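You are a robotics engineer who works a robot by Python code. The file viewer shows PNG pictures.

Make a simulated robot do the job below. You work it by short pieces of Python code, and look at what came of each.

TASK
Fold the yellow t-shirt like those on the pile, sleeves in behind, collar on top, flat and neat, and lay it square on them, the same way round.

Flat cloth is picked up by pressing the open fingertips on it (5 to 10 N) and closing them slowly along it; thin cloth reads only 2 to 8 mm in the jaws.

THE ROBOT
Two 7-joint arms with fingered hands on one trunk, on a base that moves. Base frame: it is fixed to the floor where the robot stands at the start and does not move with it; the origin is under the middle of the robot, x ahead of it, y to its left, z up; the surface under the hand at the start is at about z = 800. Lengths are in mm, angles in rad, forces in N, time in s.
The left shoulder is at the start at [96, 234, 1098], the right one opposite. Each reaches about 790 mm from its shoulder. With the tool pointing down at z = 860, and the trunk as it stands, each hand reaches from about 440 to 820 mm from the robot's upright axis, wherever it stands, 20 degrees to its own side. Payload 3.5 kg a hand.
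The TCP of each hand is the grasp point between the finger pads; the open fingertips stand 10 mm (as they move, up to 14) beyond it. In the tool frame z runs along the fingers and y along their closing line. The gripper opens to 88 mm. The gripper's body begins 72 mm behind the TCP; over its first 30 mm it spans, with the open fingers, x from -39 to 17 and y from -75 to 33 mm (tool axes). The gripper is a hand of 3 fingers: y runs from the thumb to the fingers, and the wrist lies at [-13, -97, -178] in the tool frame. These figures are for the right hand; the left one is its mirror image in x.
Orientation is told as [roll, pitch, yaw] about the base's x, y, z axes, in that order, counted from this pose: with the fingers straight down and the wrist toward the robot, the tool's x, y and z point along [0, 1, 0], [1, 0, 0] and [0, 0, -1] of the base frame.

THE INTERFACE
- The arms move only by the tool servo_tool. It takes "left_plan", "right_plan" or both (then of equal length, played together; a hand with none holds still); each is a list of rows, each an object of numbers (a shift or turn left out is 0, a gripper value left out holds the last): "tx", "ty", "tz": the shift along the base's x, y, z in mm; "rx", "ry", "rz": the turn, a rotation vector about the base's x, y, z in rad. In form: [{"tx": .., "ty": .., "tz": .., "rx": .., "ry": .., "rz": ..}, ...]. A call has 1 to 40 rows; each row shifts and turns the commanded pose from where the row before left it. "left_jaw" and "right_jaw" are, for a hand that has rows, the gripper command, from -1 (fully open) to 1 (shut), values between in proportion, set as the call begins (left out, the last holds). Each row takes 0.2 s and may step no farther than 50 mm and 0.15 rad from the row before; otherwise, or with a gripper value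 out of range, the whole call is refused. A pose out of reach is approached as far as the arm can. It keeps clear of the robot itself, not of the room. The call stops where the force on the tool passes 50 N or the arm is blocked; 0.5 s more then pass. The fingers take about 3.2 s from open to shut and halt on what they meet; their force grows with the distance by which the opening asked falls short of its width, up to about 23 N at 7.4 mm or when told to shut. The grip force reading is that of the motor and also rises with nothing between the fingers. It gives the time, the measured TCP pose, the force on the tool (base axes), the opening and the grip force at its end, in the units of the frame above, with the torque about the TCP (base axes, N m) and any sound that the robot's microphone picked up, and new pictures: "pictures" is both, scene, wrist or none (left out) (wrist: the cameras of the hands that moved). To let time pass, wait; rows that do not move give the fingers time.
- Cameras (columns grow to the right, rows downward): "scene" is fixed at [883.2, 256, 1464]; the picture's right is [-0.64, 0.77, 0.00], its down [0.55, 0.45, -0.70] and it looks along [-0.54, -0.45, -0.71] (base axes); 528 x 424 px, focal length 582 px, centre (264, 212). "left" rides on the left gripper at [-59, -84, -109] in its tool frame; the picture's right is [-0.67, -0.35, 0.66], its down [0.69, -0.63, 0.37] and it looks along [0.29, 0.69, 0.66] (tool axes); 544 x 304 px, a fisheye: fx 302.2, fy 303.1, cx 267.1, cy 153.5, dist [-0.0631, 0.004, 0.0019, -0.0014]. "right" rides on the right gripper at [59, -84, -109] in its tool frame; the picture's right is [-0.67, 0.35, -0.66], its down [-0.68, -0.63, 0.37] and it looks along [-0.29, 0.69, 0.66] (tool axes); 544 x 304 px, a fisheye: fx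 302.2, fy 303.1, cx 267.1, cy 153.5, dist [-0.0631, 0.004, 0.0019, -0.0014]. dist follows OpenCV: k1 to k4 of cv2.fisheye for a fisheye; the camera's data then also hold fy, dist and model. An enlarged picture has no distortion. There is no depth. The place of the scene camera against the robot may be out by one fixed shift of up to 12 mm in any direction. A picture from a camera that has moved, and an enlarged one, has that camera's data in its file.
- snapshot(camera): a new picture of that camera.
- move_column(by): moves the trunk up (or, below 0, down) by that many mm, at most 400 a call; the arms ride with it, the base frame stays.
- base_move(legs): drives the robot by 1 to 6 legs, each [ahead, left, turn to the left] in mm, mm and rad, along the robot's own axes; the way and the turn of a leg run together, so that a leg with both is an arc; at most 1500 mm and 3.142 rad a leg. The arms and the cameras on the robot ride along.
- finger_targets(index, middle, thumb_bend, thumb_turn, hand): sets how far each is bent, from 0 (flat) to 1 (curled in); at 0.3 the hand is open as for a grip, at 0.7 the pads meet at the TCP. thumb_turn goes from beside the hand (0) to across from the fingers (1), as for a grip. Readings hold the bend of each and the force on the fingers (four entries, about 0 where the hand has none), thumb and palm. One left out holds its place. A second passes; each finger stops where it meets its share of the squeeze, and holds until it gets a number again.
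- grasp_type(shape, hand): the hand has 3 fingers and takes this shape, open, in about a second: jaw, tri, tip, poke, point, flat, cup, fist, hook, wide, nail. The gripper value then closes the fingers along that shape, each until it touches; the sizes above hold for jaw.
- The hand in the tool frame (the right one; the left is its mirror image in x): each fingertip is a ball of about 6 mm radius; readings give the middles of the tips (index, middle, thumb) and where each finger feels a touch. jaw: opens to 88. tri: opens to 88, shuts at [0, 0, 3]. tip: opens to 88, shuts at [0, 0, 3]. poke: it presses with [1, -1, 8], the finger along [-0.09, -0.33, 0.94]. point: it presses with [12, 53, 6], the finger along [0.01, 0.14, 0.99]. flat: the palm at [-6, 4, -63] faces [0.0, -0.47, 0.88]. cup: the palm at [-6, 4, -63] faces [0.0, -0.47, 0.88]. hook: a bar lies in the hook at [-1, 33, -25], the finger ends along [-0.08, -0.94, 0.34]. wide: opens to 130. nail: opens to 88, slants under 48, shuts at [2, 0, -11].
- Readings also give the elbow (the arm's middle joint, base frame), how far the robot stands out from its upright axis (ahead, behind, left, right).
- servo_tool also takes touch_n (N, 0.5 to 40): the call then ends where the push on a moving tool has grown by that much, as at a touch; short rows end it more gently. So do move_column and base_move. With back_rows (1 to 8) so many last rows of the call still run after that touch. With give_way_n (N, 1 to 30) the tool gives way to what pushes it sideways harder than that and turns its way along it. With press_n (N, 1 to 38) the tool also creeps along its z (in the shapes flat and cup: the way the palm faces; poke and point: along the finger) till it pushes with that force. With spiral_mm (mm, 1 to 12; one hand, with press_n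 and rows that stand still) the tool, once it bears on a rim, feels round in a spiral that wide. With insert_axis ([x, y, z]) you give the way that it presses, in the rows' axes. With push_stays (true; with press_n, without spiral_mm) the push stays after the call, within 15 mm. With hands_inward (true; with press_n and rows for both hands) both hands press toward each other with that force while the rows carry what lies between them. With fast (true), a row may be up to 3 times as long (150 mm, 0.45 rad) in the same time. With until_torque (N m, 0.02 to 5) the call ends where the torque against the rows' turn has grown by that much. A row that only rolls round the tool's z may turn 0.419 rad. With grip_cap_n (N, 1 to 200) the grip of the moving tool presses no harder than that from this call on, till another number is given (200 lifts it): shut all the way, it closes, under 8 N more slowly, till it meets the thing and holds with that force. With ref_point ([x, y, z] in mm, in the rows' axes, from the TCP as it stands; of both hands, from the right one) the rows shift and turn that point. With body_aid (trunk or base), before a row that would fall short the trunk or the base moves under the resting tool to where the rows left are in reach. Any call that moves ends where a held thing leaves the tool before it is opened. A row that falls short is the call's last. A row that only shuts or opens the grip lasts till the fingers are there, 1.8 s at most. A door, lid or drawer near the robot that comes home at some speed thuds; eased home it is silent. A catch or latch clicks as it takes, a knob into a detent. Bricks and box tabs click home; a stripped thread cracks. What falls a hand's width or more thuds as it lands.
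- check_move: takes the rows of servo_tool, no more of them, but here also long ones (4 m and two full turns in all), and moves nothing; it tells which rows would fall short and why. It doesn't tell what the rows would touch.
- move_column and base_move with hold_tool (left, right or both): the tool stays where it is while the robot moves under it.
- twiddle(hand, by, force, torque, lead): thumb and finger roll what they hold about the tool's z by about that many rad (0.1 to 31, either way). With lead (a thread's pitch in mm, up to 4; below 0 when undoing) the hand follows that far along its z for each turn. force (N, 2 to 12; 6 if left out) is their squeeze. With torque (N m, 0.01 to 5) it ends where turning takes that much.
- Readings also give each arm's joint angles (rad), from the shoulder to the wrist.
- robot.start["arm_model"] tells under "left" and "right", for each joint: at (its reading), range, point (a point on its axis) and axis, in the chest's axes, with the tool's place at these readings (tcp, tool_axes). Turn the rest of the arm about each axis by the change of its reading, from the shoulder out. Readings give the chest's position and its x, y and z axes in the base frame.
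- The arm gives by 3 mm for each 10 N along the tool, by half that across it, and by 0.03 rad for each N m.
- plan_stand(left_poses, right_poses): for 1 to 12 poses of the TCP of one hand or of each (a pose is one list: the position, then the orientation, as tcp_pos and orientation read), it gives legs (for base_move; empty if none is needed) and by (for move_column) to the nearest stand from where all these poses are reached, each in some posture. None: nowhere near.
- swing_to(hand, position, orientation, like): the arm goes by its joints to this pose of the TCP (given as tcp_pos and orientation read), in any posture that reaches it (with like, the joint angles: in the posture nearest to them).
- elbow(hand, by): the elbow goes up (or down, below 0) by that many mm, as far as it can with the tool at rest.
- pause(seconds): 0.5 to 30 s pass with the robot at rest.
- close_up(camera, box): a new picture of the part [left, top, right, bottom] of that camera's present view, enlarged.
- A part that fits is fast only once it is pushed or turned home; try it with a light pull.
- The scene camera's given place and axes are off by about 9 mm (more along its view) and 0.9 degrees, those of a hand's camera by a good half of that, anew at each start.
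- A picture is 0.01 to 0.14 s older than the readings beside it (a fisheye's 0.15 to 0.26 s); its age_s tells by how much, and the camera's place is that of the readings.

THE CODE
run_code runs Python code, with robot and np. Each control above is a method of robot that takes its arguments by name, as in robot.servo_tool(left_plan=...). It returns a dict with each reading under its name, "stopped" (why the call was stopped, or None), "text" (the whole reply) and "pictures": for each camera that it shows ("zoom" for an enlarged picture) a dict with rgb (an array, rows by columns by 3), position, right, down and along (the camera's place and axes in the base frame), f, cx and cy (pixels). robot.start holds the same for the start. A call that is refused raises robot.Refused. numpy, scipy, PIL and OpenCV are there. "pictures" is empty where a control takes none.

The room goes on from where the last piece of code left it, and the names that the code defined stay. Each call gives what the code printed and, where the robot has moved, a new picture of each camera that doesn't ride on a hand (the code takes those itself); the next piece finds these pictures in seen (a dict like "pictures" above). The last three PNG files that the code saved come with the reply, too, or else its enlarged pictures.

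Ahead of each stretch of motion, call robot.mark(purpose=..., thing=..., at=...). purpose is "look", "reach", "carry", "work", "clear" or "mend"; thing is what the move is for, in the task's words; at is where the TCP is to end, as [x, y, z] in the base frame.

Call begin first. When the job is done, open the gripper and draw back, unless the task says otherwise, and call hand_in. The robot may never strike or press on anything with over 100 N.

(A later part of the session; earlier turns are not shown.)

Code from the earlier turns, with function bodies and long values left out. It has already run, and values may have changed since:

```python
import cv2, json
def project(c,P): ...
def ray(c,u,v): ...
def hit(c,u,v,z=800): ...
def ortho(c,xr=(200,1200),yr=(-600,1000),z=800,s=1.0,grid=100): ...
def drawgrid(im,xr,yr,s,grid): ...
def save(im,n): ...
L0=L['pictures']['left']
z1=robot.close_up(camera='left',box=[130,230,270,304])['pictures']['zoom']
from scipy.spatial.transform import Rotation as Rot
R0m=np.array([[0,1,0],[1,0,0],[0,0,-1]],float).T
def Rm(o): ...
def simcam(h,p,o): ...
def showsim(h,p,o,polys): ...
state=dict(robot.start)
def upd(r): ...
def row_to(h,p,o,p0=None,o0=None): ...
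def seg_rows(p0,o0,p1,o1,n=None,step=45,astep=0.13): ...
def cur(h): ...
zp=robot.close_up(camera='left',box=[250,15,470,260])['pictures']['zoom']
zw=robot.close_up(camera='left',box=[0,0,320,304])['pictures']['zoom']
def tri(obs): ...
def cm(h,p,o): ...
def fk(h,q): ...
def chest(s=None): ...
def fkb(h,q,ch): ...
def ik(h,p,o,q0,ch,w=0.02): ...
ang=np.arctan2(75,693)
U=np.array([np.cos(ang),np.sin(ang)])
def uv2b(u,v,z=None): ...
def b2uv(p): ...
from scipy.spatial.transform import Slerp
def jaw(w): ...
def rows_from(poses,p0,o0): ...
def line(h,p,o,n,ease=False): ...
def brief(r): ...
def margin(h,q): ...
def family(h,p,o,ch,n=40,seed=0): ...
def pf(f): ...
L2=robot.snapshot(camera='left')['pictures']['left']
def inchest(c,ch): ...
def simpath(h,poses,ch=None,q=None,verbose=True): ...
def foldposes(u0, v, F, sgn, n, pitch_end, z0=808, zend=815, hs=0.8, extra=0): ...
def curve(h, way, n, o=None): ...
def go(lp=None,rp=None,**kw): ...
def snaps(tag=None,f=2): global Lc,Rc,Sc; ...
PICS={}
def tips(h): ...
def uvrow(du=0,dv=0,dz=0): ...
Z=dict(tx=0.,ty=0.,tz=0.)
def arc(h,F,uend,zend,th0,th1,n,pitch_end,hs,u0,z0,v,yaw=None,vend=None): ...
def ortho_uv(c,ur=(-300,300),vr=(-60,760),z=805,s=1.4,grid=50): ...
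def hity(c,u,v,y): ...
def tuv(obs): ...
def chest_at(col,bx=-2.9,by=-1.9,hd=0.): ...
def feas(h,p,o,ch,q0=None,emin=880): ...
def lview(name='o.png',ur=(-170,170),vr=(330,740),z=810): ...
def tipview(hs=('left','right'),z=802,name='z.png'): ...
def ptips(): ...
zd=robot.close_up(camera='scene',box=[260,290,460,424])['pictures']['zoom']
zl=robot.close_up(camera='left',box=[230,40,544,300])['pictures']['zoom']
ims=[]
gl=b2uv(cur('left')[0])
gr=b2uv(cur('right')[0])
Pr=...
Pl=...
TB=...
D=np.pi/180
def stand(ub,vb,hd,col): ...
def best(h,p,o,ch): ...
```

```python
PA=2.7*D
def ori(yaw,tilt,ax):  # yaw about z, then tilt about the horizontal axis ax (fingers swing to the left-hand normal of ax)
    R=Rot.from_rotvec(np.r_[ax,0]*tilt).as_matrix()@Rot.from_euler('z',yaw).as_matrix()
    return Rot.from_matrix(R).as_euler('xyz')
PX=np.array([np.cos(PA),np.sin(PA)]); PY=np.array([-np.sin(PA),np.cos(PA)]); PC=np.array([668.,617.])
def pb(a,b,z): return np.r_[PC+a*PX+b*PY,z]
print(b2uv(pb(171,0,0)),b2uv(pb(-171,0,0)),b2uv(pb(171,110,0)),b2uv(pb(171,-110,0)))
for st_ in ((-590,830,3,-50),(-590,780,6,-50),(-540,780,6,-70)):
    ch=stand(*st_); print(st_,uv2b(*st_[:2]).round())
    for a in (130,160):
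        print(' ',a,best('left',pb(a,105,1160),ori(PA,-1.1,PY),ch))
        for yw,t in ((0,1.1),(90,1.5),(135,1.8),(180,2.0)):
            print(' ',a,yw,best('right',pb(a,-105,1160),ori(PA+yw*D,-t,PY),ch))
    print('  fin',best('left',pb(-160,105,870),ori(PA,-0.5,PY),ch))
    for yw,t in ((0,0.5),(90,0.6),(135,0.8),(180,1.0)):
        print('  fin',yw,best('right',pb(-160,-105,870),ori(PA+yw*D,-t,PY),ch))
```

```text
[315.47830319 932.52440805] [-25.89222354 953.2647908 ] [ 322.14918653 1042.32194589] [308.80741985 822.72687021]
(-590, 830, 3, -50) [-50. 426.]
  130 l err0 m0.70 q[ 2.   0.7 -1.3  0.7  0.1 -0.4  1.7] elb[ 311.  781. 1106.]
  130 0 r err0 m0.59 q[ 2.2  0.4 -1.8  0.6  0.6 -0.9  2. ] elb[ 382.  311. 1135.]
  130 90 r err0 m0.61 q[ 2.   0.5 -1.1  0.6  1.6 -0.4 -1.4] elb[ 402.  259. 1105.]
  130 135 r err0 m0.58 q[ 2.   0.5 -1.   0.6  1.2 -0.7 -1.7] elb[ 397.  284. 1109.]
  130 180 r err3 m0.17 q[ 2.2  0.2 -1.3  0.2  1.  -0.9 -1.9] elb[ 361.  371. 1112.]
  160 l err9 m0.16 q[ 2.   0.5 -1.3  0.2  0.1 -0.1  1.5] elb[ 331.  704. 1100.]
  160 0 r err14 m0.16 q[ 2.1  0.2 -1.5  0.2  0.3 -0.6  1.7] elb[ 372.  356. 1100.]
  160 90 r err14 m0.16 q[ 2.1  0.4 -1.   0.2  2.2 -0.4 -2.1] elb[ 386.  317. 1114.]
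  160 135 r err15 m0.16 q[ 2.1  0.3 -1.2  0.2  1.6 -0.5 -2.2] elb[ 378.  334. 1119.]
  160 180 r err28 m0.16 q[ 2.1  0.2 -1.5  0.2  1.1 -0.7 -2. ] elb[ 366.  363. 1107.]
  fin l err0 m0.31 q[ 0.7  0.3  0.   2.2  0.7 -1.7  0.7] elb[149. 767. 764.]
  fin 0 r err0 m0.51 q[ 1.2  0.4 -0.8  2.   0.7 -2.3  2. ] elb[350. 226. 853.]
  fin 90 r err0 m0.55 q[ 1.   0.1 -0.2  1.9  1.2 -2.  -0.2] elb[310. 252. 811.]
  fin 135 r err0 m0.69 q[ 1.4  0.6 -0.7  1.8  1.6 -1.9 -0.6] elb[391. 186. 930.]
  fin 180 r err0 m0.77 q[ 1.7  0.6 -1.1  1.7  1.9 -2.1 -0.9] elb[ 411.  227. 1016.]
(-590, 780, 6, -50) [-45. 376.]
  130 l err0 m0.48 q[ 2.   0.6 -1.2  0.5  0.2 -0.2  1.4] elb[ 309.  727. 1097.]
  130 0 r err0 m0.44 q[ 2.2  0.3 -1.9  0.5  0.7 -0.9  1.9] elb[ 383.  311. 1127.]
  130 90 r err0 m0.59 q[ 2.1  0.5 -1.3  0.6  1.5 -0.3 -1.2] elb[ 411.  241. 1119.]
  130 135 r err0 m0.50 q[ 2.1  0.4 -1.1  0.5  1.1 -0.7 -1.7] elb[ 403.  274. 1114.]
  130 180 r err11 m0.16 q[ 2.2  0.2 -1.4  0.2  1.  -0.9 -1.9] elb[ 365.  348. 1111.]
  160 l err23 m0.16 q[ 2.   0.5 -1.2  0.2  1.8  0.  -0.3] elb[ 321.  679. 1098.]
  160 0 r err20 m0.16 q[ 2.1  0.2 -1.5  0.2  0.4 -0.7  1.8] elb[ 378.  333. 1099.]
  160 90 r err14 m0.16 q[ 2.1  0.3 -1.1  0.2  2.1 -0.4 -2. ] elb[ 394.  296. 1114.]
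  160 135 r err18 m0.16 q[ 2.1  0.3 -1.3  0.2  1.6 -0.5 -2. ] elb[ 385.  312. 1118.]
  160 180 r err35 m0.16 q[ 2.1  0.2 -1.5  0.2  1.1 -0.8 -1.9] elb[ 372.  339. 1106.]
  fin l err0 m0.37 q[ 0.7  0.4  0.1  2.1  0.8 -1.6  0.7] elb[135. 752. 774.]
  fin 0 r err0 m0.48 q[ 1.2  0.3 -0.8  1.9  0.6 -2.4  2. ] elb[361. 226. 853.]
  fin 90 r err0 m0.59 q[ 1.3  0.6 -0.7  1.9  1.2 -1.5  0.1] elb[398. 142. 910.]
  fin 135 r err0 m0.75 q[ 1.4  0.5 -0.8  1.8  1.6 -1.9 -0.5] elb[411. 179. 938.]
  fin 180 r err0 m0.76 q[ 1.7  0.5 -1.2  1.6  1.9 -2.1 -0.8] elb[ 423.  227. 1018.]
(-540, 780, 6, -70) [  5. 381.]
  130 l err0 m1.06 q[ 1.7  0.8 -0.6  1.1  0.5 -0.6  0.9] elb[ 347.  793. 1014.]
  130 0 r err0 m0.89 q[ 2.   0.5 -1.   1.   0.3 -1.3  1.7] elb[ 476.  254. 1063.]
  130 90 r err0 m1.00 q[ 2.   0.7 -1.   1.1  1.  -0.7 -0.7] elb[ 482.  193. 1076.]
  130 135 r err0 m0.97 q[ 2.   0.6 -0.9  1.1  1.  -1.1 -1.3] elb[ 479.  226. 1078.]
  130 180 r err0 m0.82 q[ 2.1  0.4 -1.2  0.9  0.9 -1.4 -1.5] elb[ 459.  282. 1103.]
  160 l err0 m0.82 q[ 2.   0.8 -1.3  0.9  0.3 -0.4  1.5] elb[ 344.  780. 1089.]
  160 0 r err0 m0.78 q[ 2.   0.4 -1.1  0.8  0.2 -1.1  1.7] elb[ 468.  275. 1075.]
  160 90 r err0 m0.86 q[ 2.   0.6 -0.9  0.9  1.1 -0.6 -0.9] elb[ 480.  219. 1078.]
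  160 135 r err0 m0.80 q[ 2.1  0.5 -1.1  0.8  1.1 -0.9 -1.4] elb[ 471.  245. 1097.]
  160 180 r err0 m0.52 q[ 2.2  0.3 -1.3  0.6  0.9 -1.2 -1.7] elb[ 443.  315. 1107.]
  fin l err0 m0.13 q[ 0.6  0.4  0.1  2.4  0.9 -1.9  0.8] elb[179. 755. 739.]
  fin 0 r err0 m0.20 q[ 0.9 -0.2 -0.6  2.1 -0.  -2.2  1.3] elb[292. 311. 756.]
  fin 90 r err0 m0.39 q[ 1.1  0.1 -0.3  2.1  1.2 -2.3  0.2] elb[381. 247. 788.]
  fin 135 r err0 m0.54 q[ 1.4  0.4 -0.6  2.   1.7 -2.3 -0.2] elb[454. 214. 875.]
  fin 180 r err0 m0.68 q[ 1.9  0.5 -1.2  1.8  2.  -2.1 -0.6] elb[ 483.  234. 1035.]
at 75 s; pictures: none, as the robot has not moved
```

```python
im=(255*(zw['rgb']/255.)**0.6).astype(np.uint8); save(cv2.resize(im[330:,180:],None,fx=3,fy=3,interpolation=cv2.INTER_CUBIC),'z1.png')
for uv in ((250,531),(330,492),(420,456)): print('floor line',hit(zw,*uv,0).round())
for uv in ((412,440),(450,330),(522,124)): print('table edge',hit(zw,*uv,800).round())
print('green table corner at wall',tri([(z1,55,285),(zp,113,40)]))
A=PICS['after1'][2]; B=PICS['prestroke'][2]; C=PICS['pre2'][2]
save(np.hstack([cv2.resize((255*(c['rgb'][20:290,320:]/255.)**0.5).astype(np.uint8),None,fx=2.4,fy=2.4,interpolation=cv2.INTER_CUBIC) for c in (A,B,C)]),'z2.png')
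c=PICS['press2'][0]; save(cv2.resize((255*(c['rgb'][:,250:]/255.)**0.45).astype(np.uint8),None,fx=3,fy=3,interpolation=cv2.INTER_CUBIC),'z3.png')
```

```text
floor line [-2303.  2503.     0.]
floor line [-1290.  1803.     0.]
floor line [-564. 1257.    0.]
table edge [153. 781. 800.]
table edge [408. 807. 800.]
table edge [889. 855. 800.]
green table corner at wall (array([882.9, 835. , 843.4]), [np.float64(4.7), np.float64(4.7)])
at 75 s; pictures: z1.png, z2.png, z3.png
```

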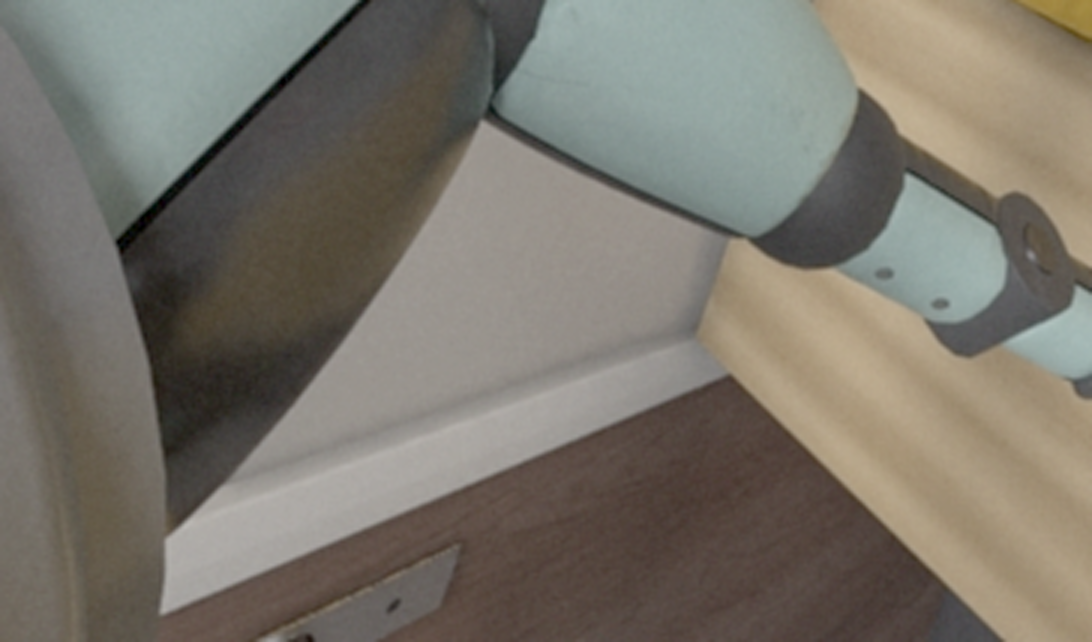

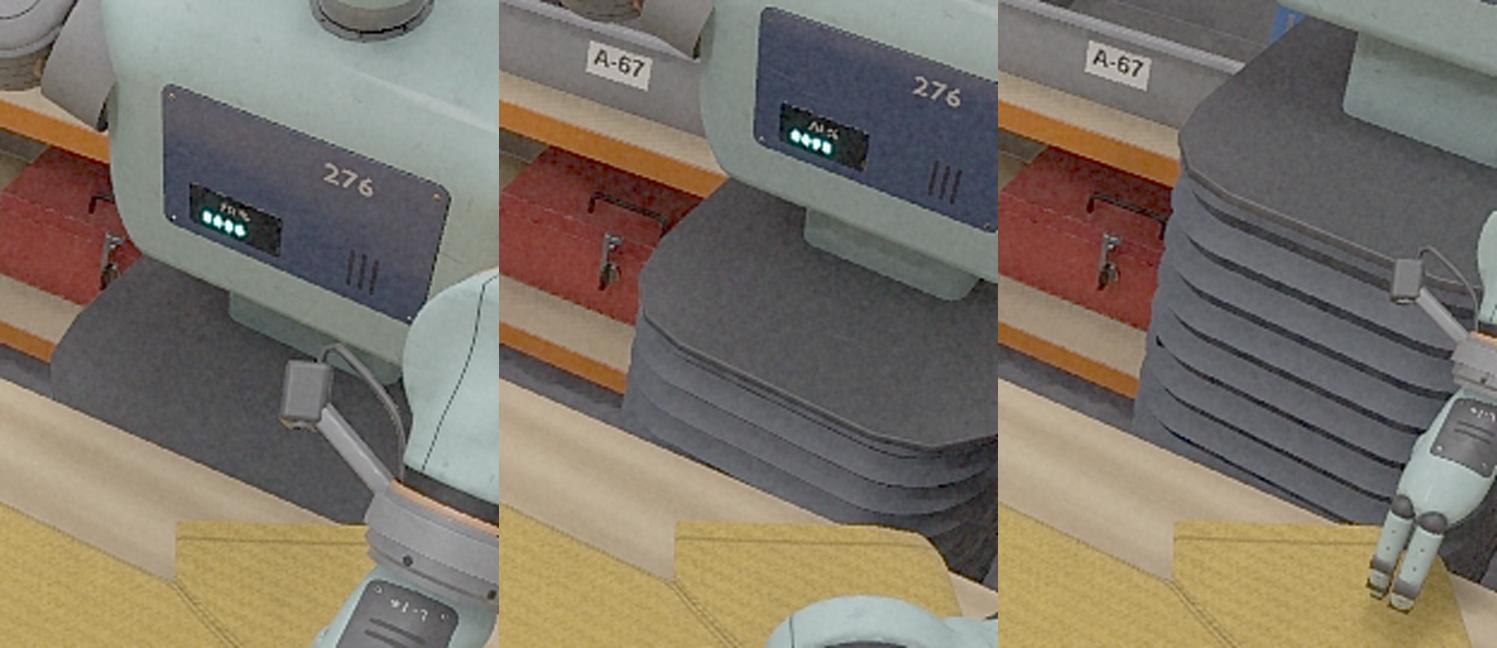

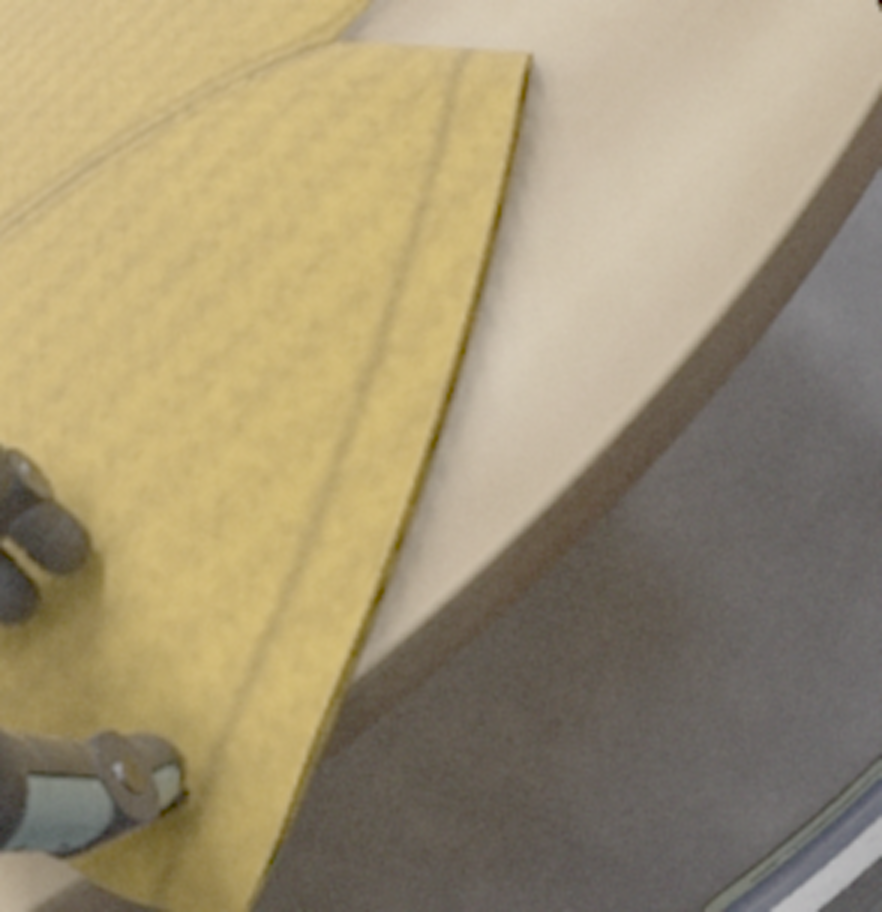

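```python
def shifted(c,d): e=dict(c); e['position']=c['position']-np.array(d); return e
Ab=shifted(A,[-2.9,-1.9,0]); Bb=shifted(B,[-131.3,1.9,0])
def px(x,y,k): return ((x-499*k)/2.4+320,y/2.4+20)
print('waist',tri([(Ab,*px(230,318,0)),(Bb,*px(806,241,1))]),'corner',tri([(Ab,*px(55,355,0)),(Bb,*px(641,275,1))]))
for z in (720,740,760):
    print(z,[hit(Bb,*px(x,y,1),z).round() for x,y in ((641,275),(640,310),(680,345),(880,432),(940,443),(997,432))])
def hitwall(c,u,v,gap=15):
    n=np.array([-np.sin(0.1),np.cos(0.1),0]); p0=np.array([408,807+gap,800.]); d=ray(c,u,v)
    return c['position']+d*((p0-c['position'])@n)/(d@n)
print('cam',zw['position'])
for n,uv in dict(frame1=(250,531),frame2=(420,456),frame_out=(400,445),plate=(332,512),plate2=(270,543),switch=(170,285)).items(): print(n,hitwall(zw,*uv).round())
c=PICS['press2'][0]
for z in (100,200,300): print('base front',z,hit(c,250+720/3,900/3,z).round(),hit(c,250+880/3,760/3,z).round())
print('ext',tri([(L0,112,71),(L2,108,48),(PICS['pre1'][0],78,42),(PICS['end1'][0],203,110)]))
```

```text
waist (array([ 46.5, -63.4, 762.9]), [np.float64(1.7), np.float64(1.7)]) corner (array([ 150.6, -156.2,  743.6]), [np.float64(2.0), np.float64(2.0)])
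720 [array([ 121., -172.,  720.]), array([ 162., -148.,  720.]), array([180., -99., 720.]), array([172.,  71., 720.]), array([155., 112., 720.]), array([115., 141., 720.])]
740 [array([ 145., -161.,  740.]), array([ 185., -137.,  740.]), array([203., -89., 740.]), array([195.,  76., 740.]), array([178., 116., 740.]), array([140., 144., 740.])]
760 [array([ 169., -149.,  760.]), array([ 208., -126.,  760.]), array([225., -80., 760.]), array([218.,  81., 760.]), array([201., 119., 760.]), array([164., 147., 760.])]
cam [ 581.6  427.5 1296.2]
frame1 [  79.  789. 1070.]
frame2 [ 82. 789. 731.]
frame_out [135. 795. 815.]
plate [ 41. 785. 935.]
plate2 [  39.  785. 1033.]
switch [ 430.  824. 1234.]
base front 100 [ 85.  97. 100.] [ 88. -89. 100.]
base front 200 [ 95.  96. 200.] [ 98. -67. 200.]
base front 300 [104.  95. 300.] [107. -46. 300.]
ext (array([2164.1,  890.2,  977. ]), [np.float64(17.9), np.float64(17.5), np.float64(6.1), np.float64(18.8)])
at 75 s; pictures: none, as the robot has not moved
```

```python
def ipath(a,b,n):
    sl=Slerp([0,1],Rot.from_matrix([Rm(a[1]),Rm(b[1])]))
    return [(np.array(a[0])+(np.array(b[0])-a[0])*k/n,Rot.from_matrix(sl(k/n).as_matrix()@R0m.T).as_euler('xyz')) for k in range(1,n+1)]
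def run(h,q,poses,chs,tag=''):
    if not isinstance(chs,list): chs=[chs]*len(poses)
    mm=9; ez=9999; em=0; ey=-999
    for (p,o),ch in zip(poses,chs):
        for it in range(2): q,e,ea=ik(h,np.array(p,float),o,q,ch,w=0.04)
        pts=fkb(h,q,ch)[2]; mm=min(mm,margin(h,q)); ez=min(ez,pts[3:6,2].min()); em=max(em,e+100*ea); ey=max(ey,(pts[1:6,1]-0.1*(pts[1:6,0]-408)).max())
    print(f'  {tag} {h[0]} err{em:.0f} m{mm:.2f} zmin{ez:.0f} ywall{ey:.0f} q{q.round(1)} elb{pts[3].round()}')
    return q
def stands(a,b,n): return [stand(*(np.array(a)+(np.array(b)-np.array(a))*k/n)) for k in range(1,n+1)]
b0=b2uv(state['robot x, y, heading']); S_now=(b0[0],b0[1],(state['robot x, y, heading'][2]-ang)/D,-64)
print(S_now)
def sim1(S1,dv):
    print(S1,dv); S2=(S1[0],S1[1]+dv,S1[2],S1[3]); out={}
    for h,u,yw,tl in(('left',104,-90,0.3),('right',-130,90,0.3)):
        q=np.array(state[h+'_joint angles']); P0=cur(h)
        q=run(h,q,[P0]*5,stands(S_now,S1,5),'base')
        G=(uv2b(u,40,812),[0,0,ang+yw*D]); q=run(h,q,ipath(P0,G,8),stand(*S1),'reach')
        Lf=(uv2b(u,336-dv/2,1000),ori(ang+yw*D,-tl/2,U)); q=run(h,q,ipath(G,Lf,4),stand(*S1),'lift')
        Lf2=(uv2b(u,336+dv/2,1000),Lf[1]); E=(uv2b(u,622,835),ori(ang+yw*D,-tl,U)); q=run(h,q,ipath(Lf2,E,4),stand(*S2),'end')
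        out[h]=q
    return out
print(Rm(ori(ang-90*D,-0.3,U))[:,2])
for S1 in ((-620,120,-22,-70),(-615,60,-12,-90),(-625,160,-30,-50)):
    o=sim1(S1,400)
```

```text
(np.float64(-716.0495163100895), np.float64(417.3676319410584), np.float64(-6.2340969621173015), -64)
[ 0.03179703 -0.2938046  -0.95533649]
(-620, 120, -22, -70) 400
  base l err0 m0.03 zmin997 ywall348 q[ 0.3  1.5  0.9  1.3  2.4 -2.8  1.3] elb[301. 190. 997.]
  reach l err0 m0.03 zmin849 ywall200 q[ 1.4  0.3  0.4  1.   1.4 -2.2 -0.3] elb[ 461. -144.  889.]
  lift l err0 m0.21 zmin902 ywall-71 q[ 1.6  0.7  0.3  1.   2.2 -2.6  0.2] elb[489. -63. 983.]
  end l err0 m0.23 zmin865 ywall414 q[ 1.2  0.6  0.7  1.1  2.1 -2.6 -0.1] elb[404. 367. 865.]
  base r err0 m0.78 zmin1009 ywall-257 q[ 1.9  0.4 -1.   1.5  1.6 -1.8  1.6] elb[ 361. -592. 1030.]
  reach r err0 m0.73 zmin903 ywall-367 q[ 1.5  0.3 -0.8  1.5  2.  -1.7 -0.2] elb[ 336. -612.  903.]
  lift r err0 m0.51 zmin942 ywall-292 q[ 2.1  0.1 -0.8  1.   2.3 -1.9  0.1] elb[ 357. -500. 1072.]
  end r err0 m0.15 zmin1004 ywall226 q[ 2.  -0.3 -1.   0.7  2.  -1.7 -0.1] elb[ 288.   -8. 1004.]
(-615, 60, -12, -90) 400
  base l err0 m0.20 zmin1010 ywall340 q[ 1.   1.6  0.3  1.1  2.3 -2.7  1. ] elb[ 301.  150. 1010.]
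  reach l err0 m0.25 zmin857 ywall180 q[ 1.5  0.3  0.2  0.9  1.6 -2.2 -0.3] elb[ 462. -141.  889.]
  lift l err0 m0.26 zmin907 ywall-84 q[ 1.8  0.7  0.1  0.7  2.2 -2.6  0.1] elb[ 474.  -77. 1003.]
  end l err0 m0.28 zmin877 ywall414 q[ 1.3  0.6  0.4  0.9  2.1 -2.5 -0.2] elb[399. 366. 877.]
  base r err0 m0.82 zmin1008 ywall-266 q[ 2.   0.5 -1.1  1.6  1.7 -2.   1.9] elb[ 427. -617. 1036.]
  reach r err0 m0.71 zmin879 ywall-367 q[ 1.5  0.5 -0.8  1.7  2.  -1.7  0.1] elb[ 406. -647.  879.]
  lift r err0 m0.53 zmin922 ywall-292 q[ 2.1  0.2 -0.8  1.2  2.3 -1.9  0.3] elb[ 418. -522. 1057.]
  end r err0 m0.26 zmin986 ywall226 q[ 2.  -0.1 -1.   0.9  2.  -1.7  0.2] elb[345. -35. 986.]
(-625, 160, -30, -50) 400
  base l err0 m0.03 zmin997 ywall354 q[-0.   1.4  1.2  1.5  2.4 -2.8  1.4] elb[298. 211. 997.]
  reach l err0 m0.03 zmin855 ywall210 q[ 1.3  0.4  0.4  1.   1.3 -2.2 -0.3] elb[ 458. -138.  900.]
  lift l err0 m0.24 zmin910 ywall-56 q[ 1.4  0.8  0.4  1.1  2.1 -2.6  0.2] elb[491. -55. 980.]
  end l err0 m0.25 zmin870 ywall414 q[ 1.   0.6  0.8  1.1  2.  -2.6 -0.2] elb[402. 368. 870.]
  base r err0 m0.62 zmin1011 ywall-251 q[ 1.9  0.2 -1.   1.3  1.5 -1.7  1.4] elb[ 305. -558. 1037.]
  reach r err0 m0.56 zmin933 ywall-367 q[ 1.5  0.2 -0.8  1.2  2.1 -1.7 -0.4] elb[ 284. -565.  933.]
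  lift r err0 m0.37 zmin967 ywall-292 q[ 2.1 -0.  -0.8  0.8  2.3 -2.  -0.1] elb[ 303. -463. 1089.]
  end r err4 m0.03 zmin1034 ywall223 q[ 2.2 -0.4 -1.5  0.5  2.6 -1.5 -0.5] elb[ 230.   34. 1052.]
at 75 s; pictures: none, as the robot has not moved
```

```python
def sim2(S1,dv,S3=None):
    print(S1,dv); S2=(S1[0],S1[1]+dv,S1[2],S1[3]); out={}; S3=S3 or S2
    for h,u,yw,tl,up,ywp in(('left',104,-90,0.25,85,-75),('right',-130,90,0.3,-125,70)):
        q=np.array(state[h+'_joint angles']); P0=cur(h)
        if h=='right': q=run(h,q,[P0]*5,stands(S_now,S1,5),'base')
        else:
            P,R,_=fkb(h,q,stand(*S1)); P0=(P,Rot.from_matrix(R@R0m.T).as_euler('xyz'))
        G=(uv2b(u,40,812),[0,0,ang+yw*D]); q=run(h,q,ipath(P0,G,8),stand(*S1),'reach')
        Lf=(uv2b(u,336-dv/2,1000),ori(ang+yw*D,-tl/2,U)); q=run(h,q,ipath(G,Lf,4),stand(*S1),'lift')
        Lf2=(uv2b(u,336+dv/2,1000),Lf[1]); E=(uv2b(u,622,835),ori(ang+yw*D,-tl,U)); q=run(h,q,ipath(Lf2,E,4),stand(*S2),'end')
        Up=(uv2b(u,600,900),E[1]); K=(uv2b(up,360,815),[0,0,ang+ywp*D]); q=run(h,q,ipath(E,Up,2)+ipath(Up,K,5),stand(*S3),'pick')
        out[h]=q
    return out
for S1,dv in (((-595,20,-6.2,-64),380),((-595,20,-6.2,-85),380),((-595,50,-10,-75),380)):
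    o=sim2(S1,dv)
```

```text
(-595, 20, -6.2, -64) 380
  reach l err0 m0.46 zmin923 ywall-52 q[ 1.5  0.4 -0.2  0.8  1.7 -2.  -0.5] elb[ 451. -131.  930.]
  lift l err0 m0.45 zmin945 ywall-74 q[ 1.7  0.7 -0.1  0.7  2.2 -2.4 -0.2] elb[ 456.  -73. 1036.]
  end l err0 m0.47 zmin936 ywall407 q[ 1.4  0.7  0.1  0.6  2.1 -2.3 -0.6] elb[386. 356. 939.]
  pick l err0 m0.50 zmin896 ywall396 q[ 1.4  0.3 -0.2  1.   1.5 -1.8 -0.1] elb[399. 233. 898.]
  base r err0 m0.72 zmin1012 ywall-272 q[ 1.9  0.5 -1.1  1.7  1.7 -2.   2.1] elb[ 464. -626. 1057.]
  reach r err0 m0.62 zmin903 ywall-367 q[ 1.4  0.5 -0.9  1.8  1.8 -1.5  0.2] elb[ 437. -667.  903.]
  lift r err0 m0.63 zmin944 ywall-281 q[ 2.   0.2 -0.9  1.3  2.2 -1.8  0.4] elb[ 450. -531. 1076.]
  end r err0 m0.19 zmin1010 ywall226 q[ 2.  -0.2 -1.1  0.8  1.9 -1.6  0.1] elb[ 354.  -41. 1010.]
  pick r err0 m0.26 zmin922 ywall215 q[ 1.4  0.8 -0.9  2.   1.7 -1.4  0.5] elb[ 381. -358.  922.]
(-595, 20, -6.2, -85) 380
  reach l err0 m0.45 zmin897 ywall-53 q[ 1.5  0.4 -0.1  0.9  1.8 -2.1 -0.3] elb[ 461. -125.  900.]
  lift l err0 m0.39 zmin919 ywall-70 q[ 1.8  0.7 -0.1  0.7  2.3 -2.5 -0.1] elb[ 466.  -68. 1018.]
  end l err0 m0.41 zmin906 ywall407 q[ 1.4  0.7  0.1  0.8  2.2 -2.4 -0.4] elb[392. 364. 906.]
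  pick l err0 m0.43 zmin872 ywall396 q[ 1.4  0.3 -0.2  1.1  1.6 -1.9  0. ] elb[411. 235. 873.]
  base r err0 m0.70 zmin1010 ywall-272 q[ 2.   0.6 -1.1  1.7  1.8 -2.   2.1] elb[ 472. -626. 1053.]
  reach r err0 m0.58 zmin882 ywall-367 q[ 1.4  0.5 -0.8  1.8  1.9 -1.6  0.3] elb[ 451. -664.  882.]
  lift r err0 m0.59 zmin926 ywall-281 q[ 2.1  0.3 -0.8  1.3  2.3 -1.9  0.5] elb[ 458. -526. 1062.]
  end r err0 m0.23 zmin994 ywall226 q[ 2.  -0.2 -1.   0.8  2.  -1.7  0.2] elb[368. -44. 994.]
  pick r err0 m0.28 zmin901 ywall215 q[ 1.4  0.8 -0.8  2.1  1.7 -1.5  0.6] elb[ 396. -355.  901.]
(-595, 50, -10, -75) 380
  reach l err0 m0.46 zmin901 ywall-52 q[ 1.4  0.4 -0.1  0.9  1.7 -2.  -0.3] elb[ 464. -111.  901.]
  lift l err0 m0.45 zmin919 ywall-51 q[ 1.7  0.7 -0.1  0.8  2.3 -2.4 -0. ] elb[ 472.  -45. 1008.]
  end l err0 m0.48 zmin896 ywall407 q[ 1.2  0.7  0.1  0.9  2.2 -2.3 -0.4] elb[390. 383. 896.]
  pick l err0 m0.51 zmin876 ywall397 q[ 1.4  0.3 -0.2  1.1  1.5 -1.9  0. ] elb[415. 248. 878.]
  base r err0 m0.73 zmin1010 ywall-267 q[ 2.   0.6 -1.1  1.7  1.7 -2.   2. ] elb[ 449. -623. 1049.]
  reach r err0 m0.62 zmin890 ywall-367 q[ 1.4  0.5 -0.8  1.8  1.9 -1.6  0.1] elb[ 422. -658.  890.]
  lift r err0 m0.58 zmin933 ywall-281 q[ 2.1  0.2 -0.9  1.3  2.3 -1.9  0.4] elb[ 440. -525. 1068.]
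  end r err0 m0.22 zmin999 ywall226 q[ 2.  -0.2 -1.   0.9  2.  -1.7  0.2] elb[358. -41. 999.]
  pick r err0 m0.28 zmin907 ywall215 q[ 1.4  0.7 -0.8  2.   1.8 -1.5  0.4] elb[ 363. -348.  907.]
at 75 s; pictures: none, as the robot has not moved
```

```python
def legto(ub,vb,hd):
    x,y,th=state['robot x, y, heading']; t=uv2b(ub,vb)-np.array([x,y]); dth=ang+hd*D-th
    c,s=np.cos(th),np.sin(th); d=np.array([c*t[0]+s*t[1],-s*t[0]+c*t[1]])
    if abs(dth)>1e-3:   # way and turn run together: undo the arc
        M=np.array([[np.sin(dth),-(1-np.cos(dth))],[1-np.cos(dth),np.sin(dth)]])/dth; d=np.linalg.solve(M,d)
    return [float(d[0]),float(d[1]),float(dth)]
robot.mark(purpose='reach',thing='hem corners of the yellow t-shirt',at=uv2b(103,32,812).tolist())
leg=legto(-600,20,-6.2); leg[2]=0.; print(leg)
r=upd(robot.base_move(legs=[leg],hold_tool='right')); brief(r)
lp=curve('left',[uv2b(103,36,930),uv2b(103,34,845)],16,[0,0,ang-90*D]); rp=curve('right',[uv2b(-125,32,915),uv2b(-132,34,845)],16,[0,0,ang+90*D])
r=go(lp,rp,left_jaw=jaw(42),right_jaw=jaw(42))
snaps('pre3'); tipview(z=806); ptips()
save(np.hstack([ortho_uv(Lc,ur=(-20,180),vr=(-60,140),z=808,s=2.5),ortho_uv(Rc,ur=(-220,-20),vr=(-60,140),z=808,s=2.5)]),'o.png')
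```

```text
[158.5137921066405, -382.4158768438138, 0.0]
t 84.0 stopped None
left [702.4, -145.5, 1001.6] [-0.003, 0.3, 0.124] F [-0.3, 0.5, 0.5] w 28.5 g 0.0 ff [0.0, 0.1, 0.0, 0.0, 0.0, 0.0] 
   q [1.751, 0.787, -0.506, 1.107, 1.943, -2.505, 1.546] elb [440.0, -40.0, 1041.0]
right [583.3, -308.7, 925.3] [0.003, 0.005, 0.127] F [-1.2, 0.3, -0.5] w 30.3 g 0.1 ff [0.0, 0.0, 0.0, 0.1, 0.1, 0.0] 
   q [1.946, 0.552, -1.14, 1.709, 1.721, -2.002, 2.077] elb [466.0, -618.0, 1062.0]
chest [103.9, -379.7, 1016.0] 0.324 travel [-106.0, 348.0] base [35.0, -383.6, 0.016] out [730.0, 240.0, 410.0, 310.0]
t 88.3 stopped None
left [724.3, -291.9, 845.2] [0.002, 0.0, -1.463] F [0.2, 0.0, 0.9] w 39.6 g 0.3 ff [0.0, 0.0, 0.1, 0.0, 0.0, 0.0] 
   q [1.559, 0.367, -0.176, 0.768, 1.772, -2.016, -0.384] elb [451.0, -133.0, 948.0]
right [490.3, -317.4, 844.8] [0.002, -0.005, 1.674] F [-0.8, 0.0, 0.1] w 41.1 g 0.1 ff [0.1, 0.0, 0.0, 0.1, 0.1, 0.0] 
   q [1.433, 0.569, -0.808, 1.857, 1.922, -1.602, 0.255] elb [445.0, -673.0, 919.0]
chest [103.7, -380.2, 1015.7] 0.324 travel [-106.0, 348.0] base [35.0, -383.5, 0.016] out [750.0, 240.0, 310.0, 360.0]
left [[98.0, 6.0, 841.0], [113.0, 7.0, 842.0], [103.0, 60.0, 841.0]]
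right [[-137.0, 60.0, 841.0], [-123.0, 60.0, 842.0], [-133.0, 5.0, 843.0]]
at 88 s; pictures: scene, h.png, z.png, o.png
```

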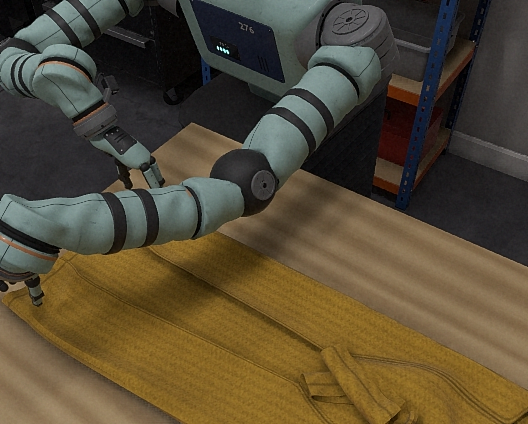

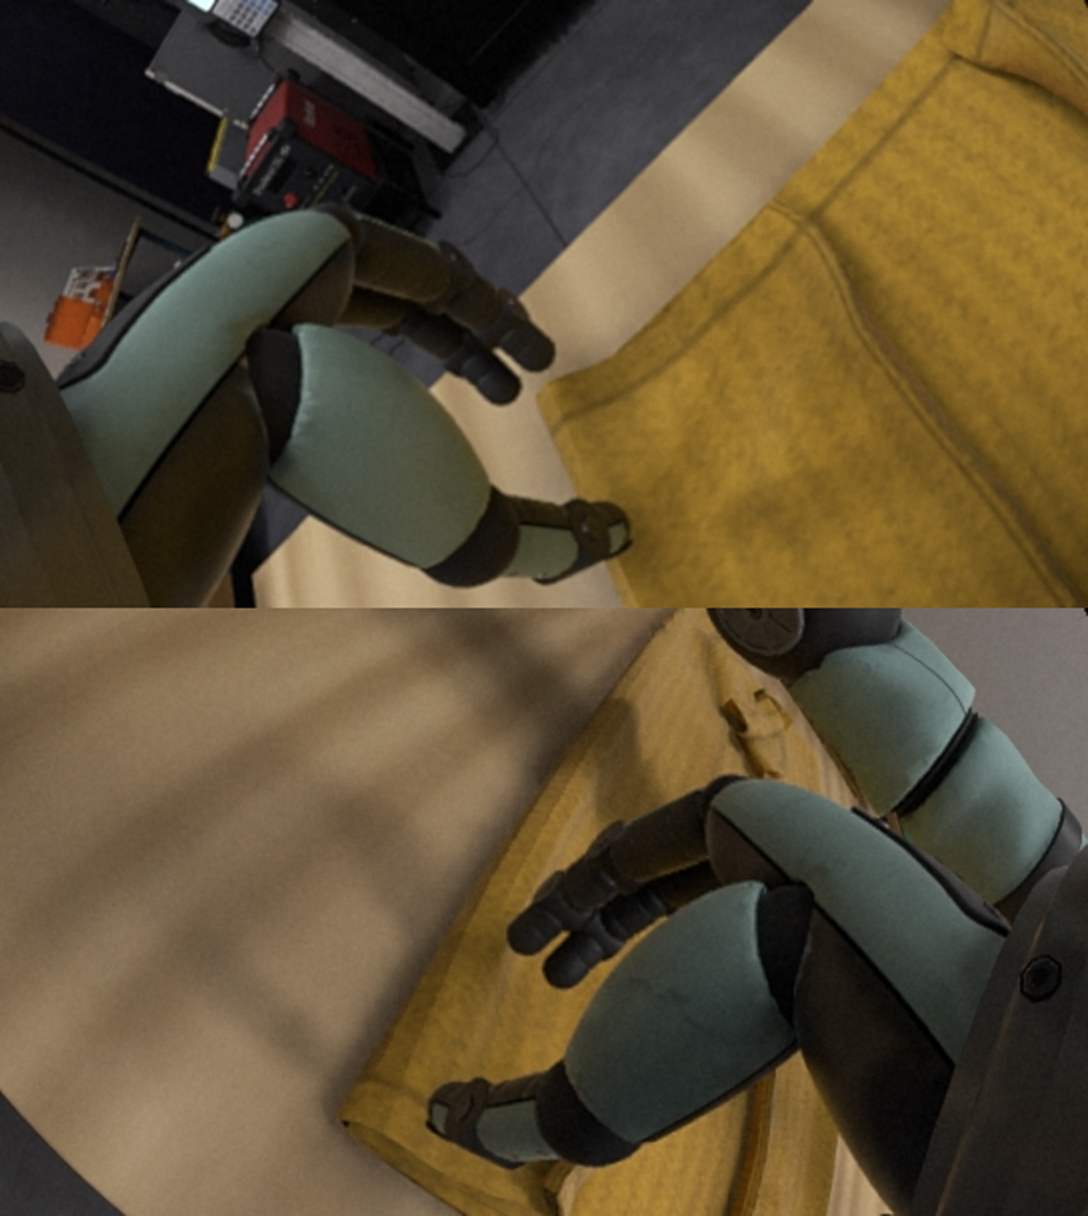

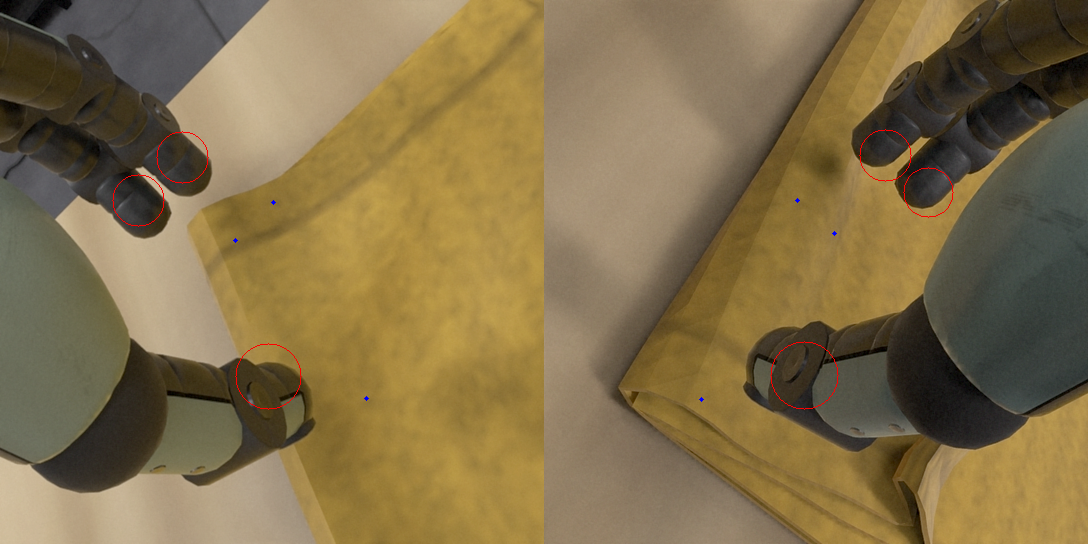

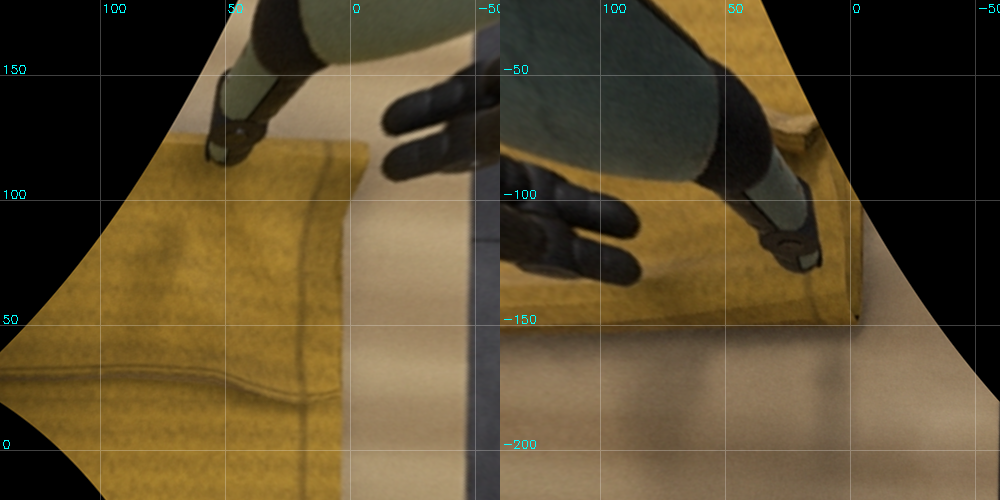

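```python
r=upd(robot.servo_tool(left_plan=[uvrow(1,1,-12),uvrow(1,1,-11),uvrow(0,0,-5)]+[Z]*8,right_plan=[uvrow(-1,3,-12),uvrow(-1,3,-11),uvrow(0,0,-5)]+[Z]*8,press_n=7.5)); brief(r); ptips()
snaps('press3'); tipview(z=804)
```

```text
t 90.8 stopped None
left [726.3, -290.1, 813.6] [0.004, -0.002, -1.463] F [-1.5, -0.6, 4.4] w 42.2 g 0.1 ff [0.0, 0.0, 0.0, 0.0, 0.0, 0.1] 
   q [1.524, 0.349, -0.178, 0.724, 1.719, -1.941, -0.48] elb [448.0, -134.0, 937.0]
right [488.1, -312.0, 814.4] [0.0, -0.004, 1.674] F [-0.2, -0.2, 6.5] w 41.4 g 0.0 ff [0.1, 0.0, 0.0, 0.0, 0.0, 0.1] 
   q [1.375, 0.541, -0.838, 1.843, 1.841, -1.566, 0.213] elb [439.0, -670.0, 900.0]
chest [102.5, -380.4, 1015.9] 0.323 travel [-106.0, 348.0] base [34.9, -383.5, 0.016] out [750.0, 240.0, 310.0, 360.0]
left [[100.0, 8.0, 810.0], [114.0, 8.0, 810.0], [106.0, 62.0, 811.0]]
right [[-139.0, 66.0, 812.0], [-125.0, 66.0, 810.0], [-134.0, 11.0, 811.0]]
at 91 s; pictures: scene, h.png, z.png
```

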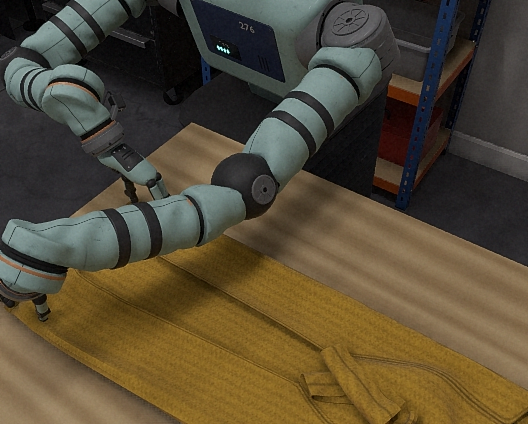

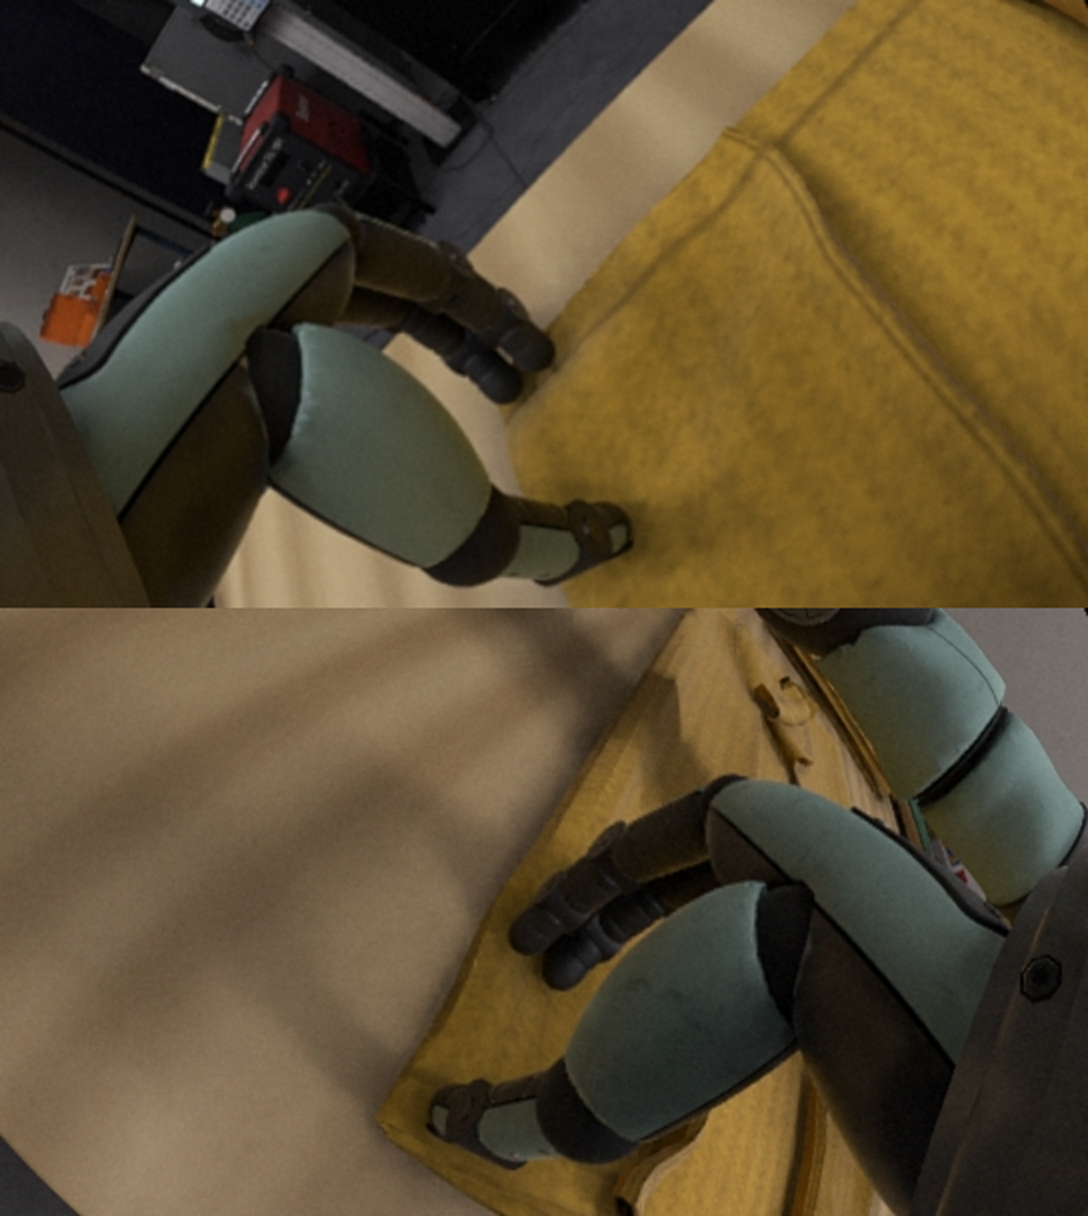

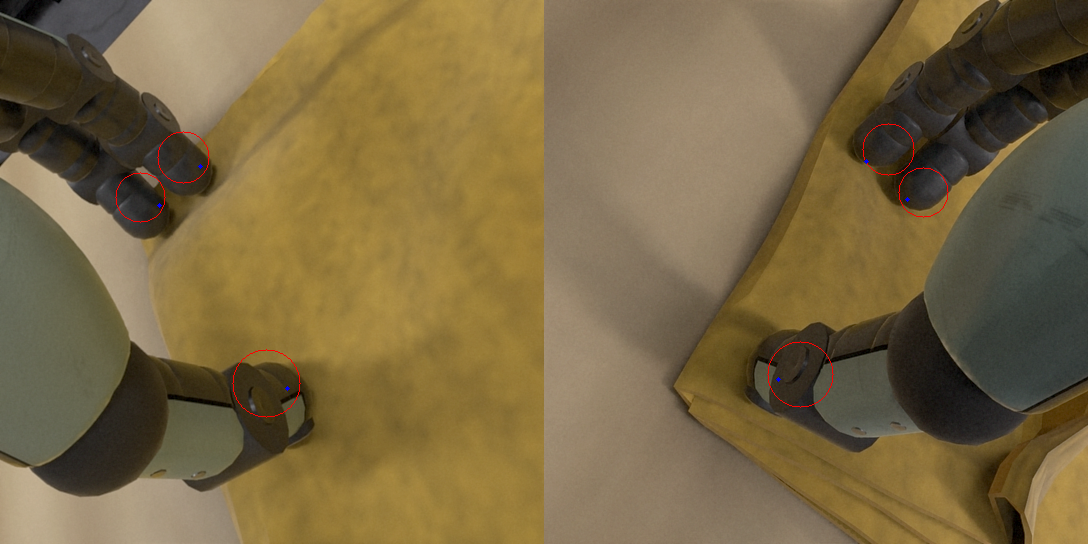

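```python
r=upd(robot.servo_tool(left_plan=[Z]*3,right_plan=[Z]*3,press_n=8)); brief(r)
robot.mark(purpose='work',thing='pinch the hem corners of the yellow t-shirt',at=uv2b(105,55,813).tolist())
r=upd(robot.servo_tool(left_plan=[uvrow(0,2.5)]*8+[Z]*3,right_plan=[uvrow(0,2.5)]*8+[Z]*3,left_jaw=1,right_jaw=1,press_n=8)); brief(r); ptips()
snaps('pinch3'); tipview(z=804)
```

```text
t 92.2 stopped None
left [725.8, -290.3, 813.1] [0.003, -0.004, -1.463] F [-0.7, -0.7, 5.9] w 42.2 g 0.1 ff [0.0, 0.0, 0.0, 0.1, 0.0, 0.0] 
   q [1.52, 0.349, -0.176, 0.728, 1.717, -1.939, -0.482] elb [448.0, -134.0, 936.0]
right [487.9, -312.3, 813.9] [0.0, -0.004, 1.674] F [0.4, -0.1, 9.5] w 42.2 g 0.0 ff [0.0, 0.1, 0.1, 0.0, 0.0, 0.1] 
   q [1.374, 0.541, -0.838, 1.843, 1.84, -1.566, 0.211] elb [438.0, -670.0, 899.0]
chest [102.2, -380.4, 1015.9] 0.323 travel [-106.0, 348.0] base [35.0, -383.5, 0.016] out [750.0, 240.0, 310.0, 360.0]
t 95.0 stopped None
left [723.6, -270.6, 813.4] [0.0, 0.0, -1.461] F [-0.3, -1.5, 7.2] w 0.0 g 22.6 ff [0.0, 0.1, 0.1, 0.1, 0.1, 0.0] 
   q [1.496, 0.382, -0.164, 0.763, 1.751, -1.984, -0.464] elb [446.0, -122.0, 931.0]
right [485.7, -292.3, 813.8] [0.0, -0.005, 1.674] F [-0.1, -1.9, 7.0] w 0.0 g 22.8 ff [0.0, 0.1, 0.0, 0.1, 0.1, 0.0] 
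   q [1.401, 0.487, -0.859, 1.803, 1.812, -1.553, 0.229] elb [442.0, -652.0, 900.0]
chest [102.2, -380.8, 1015.8] 0.323 travel [-106.0, 348.0] base [34.9, -383.5, 0.016] out [750.0, 240.0, 320.0, 340.0]
left [[100.0, 49.0, 811.0], [115.0, 51.0, 809.0], [104.0, 64.0, 810.0]]
right [[-139.0, 59.0, 811.0], [-126.0, 60.0, 811.0], [-134.0, 44.0, 811.0]]
at 97 s; pictures: scene, h.png, z.png
```

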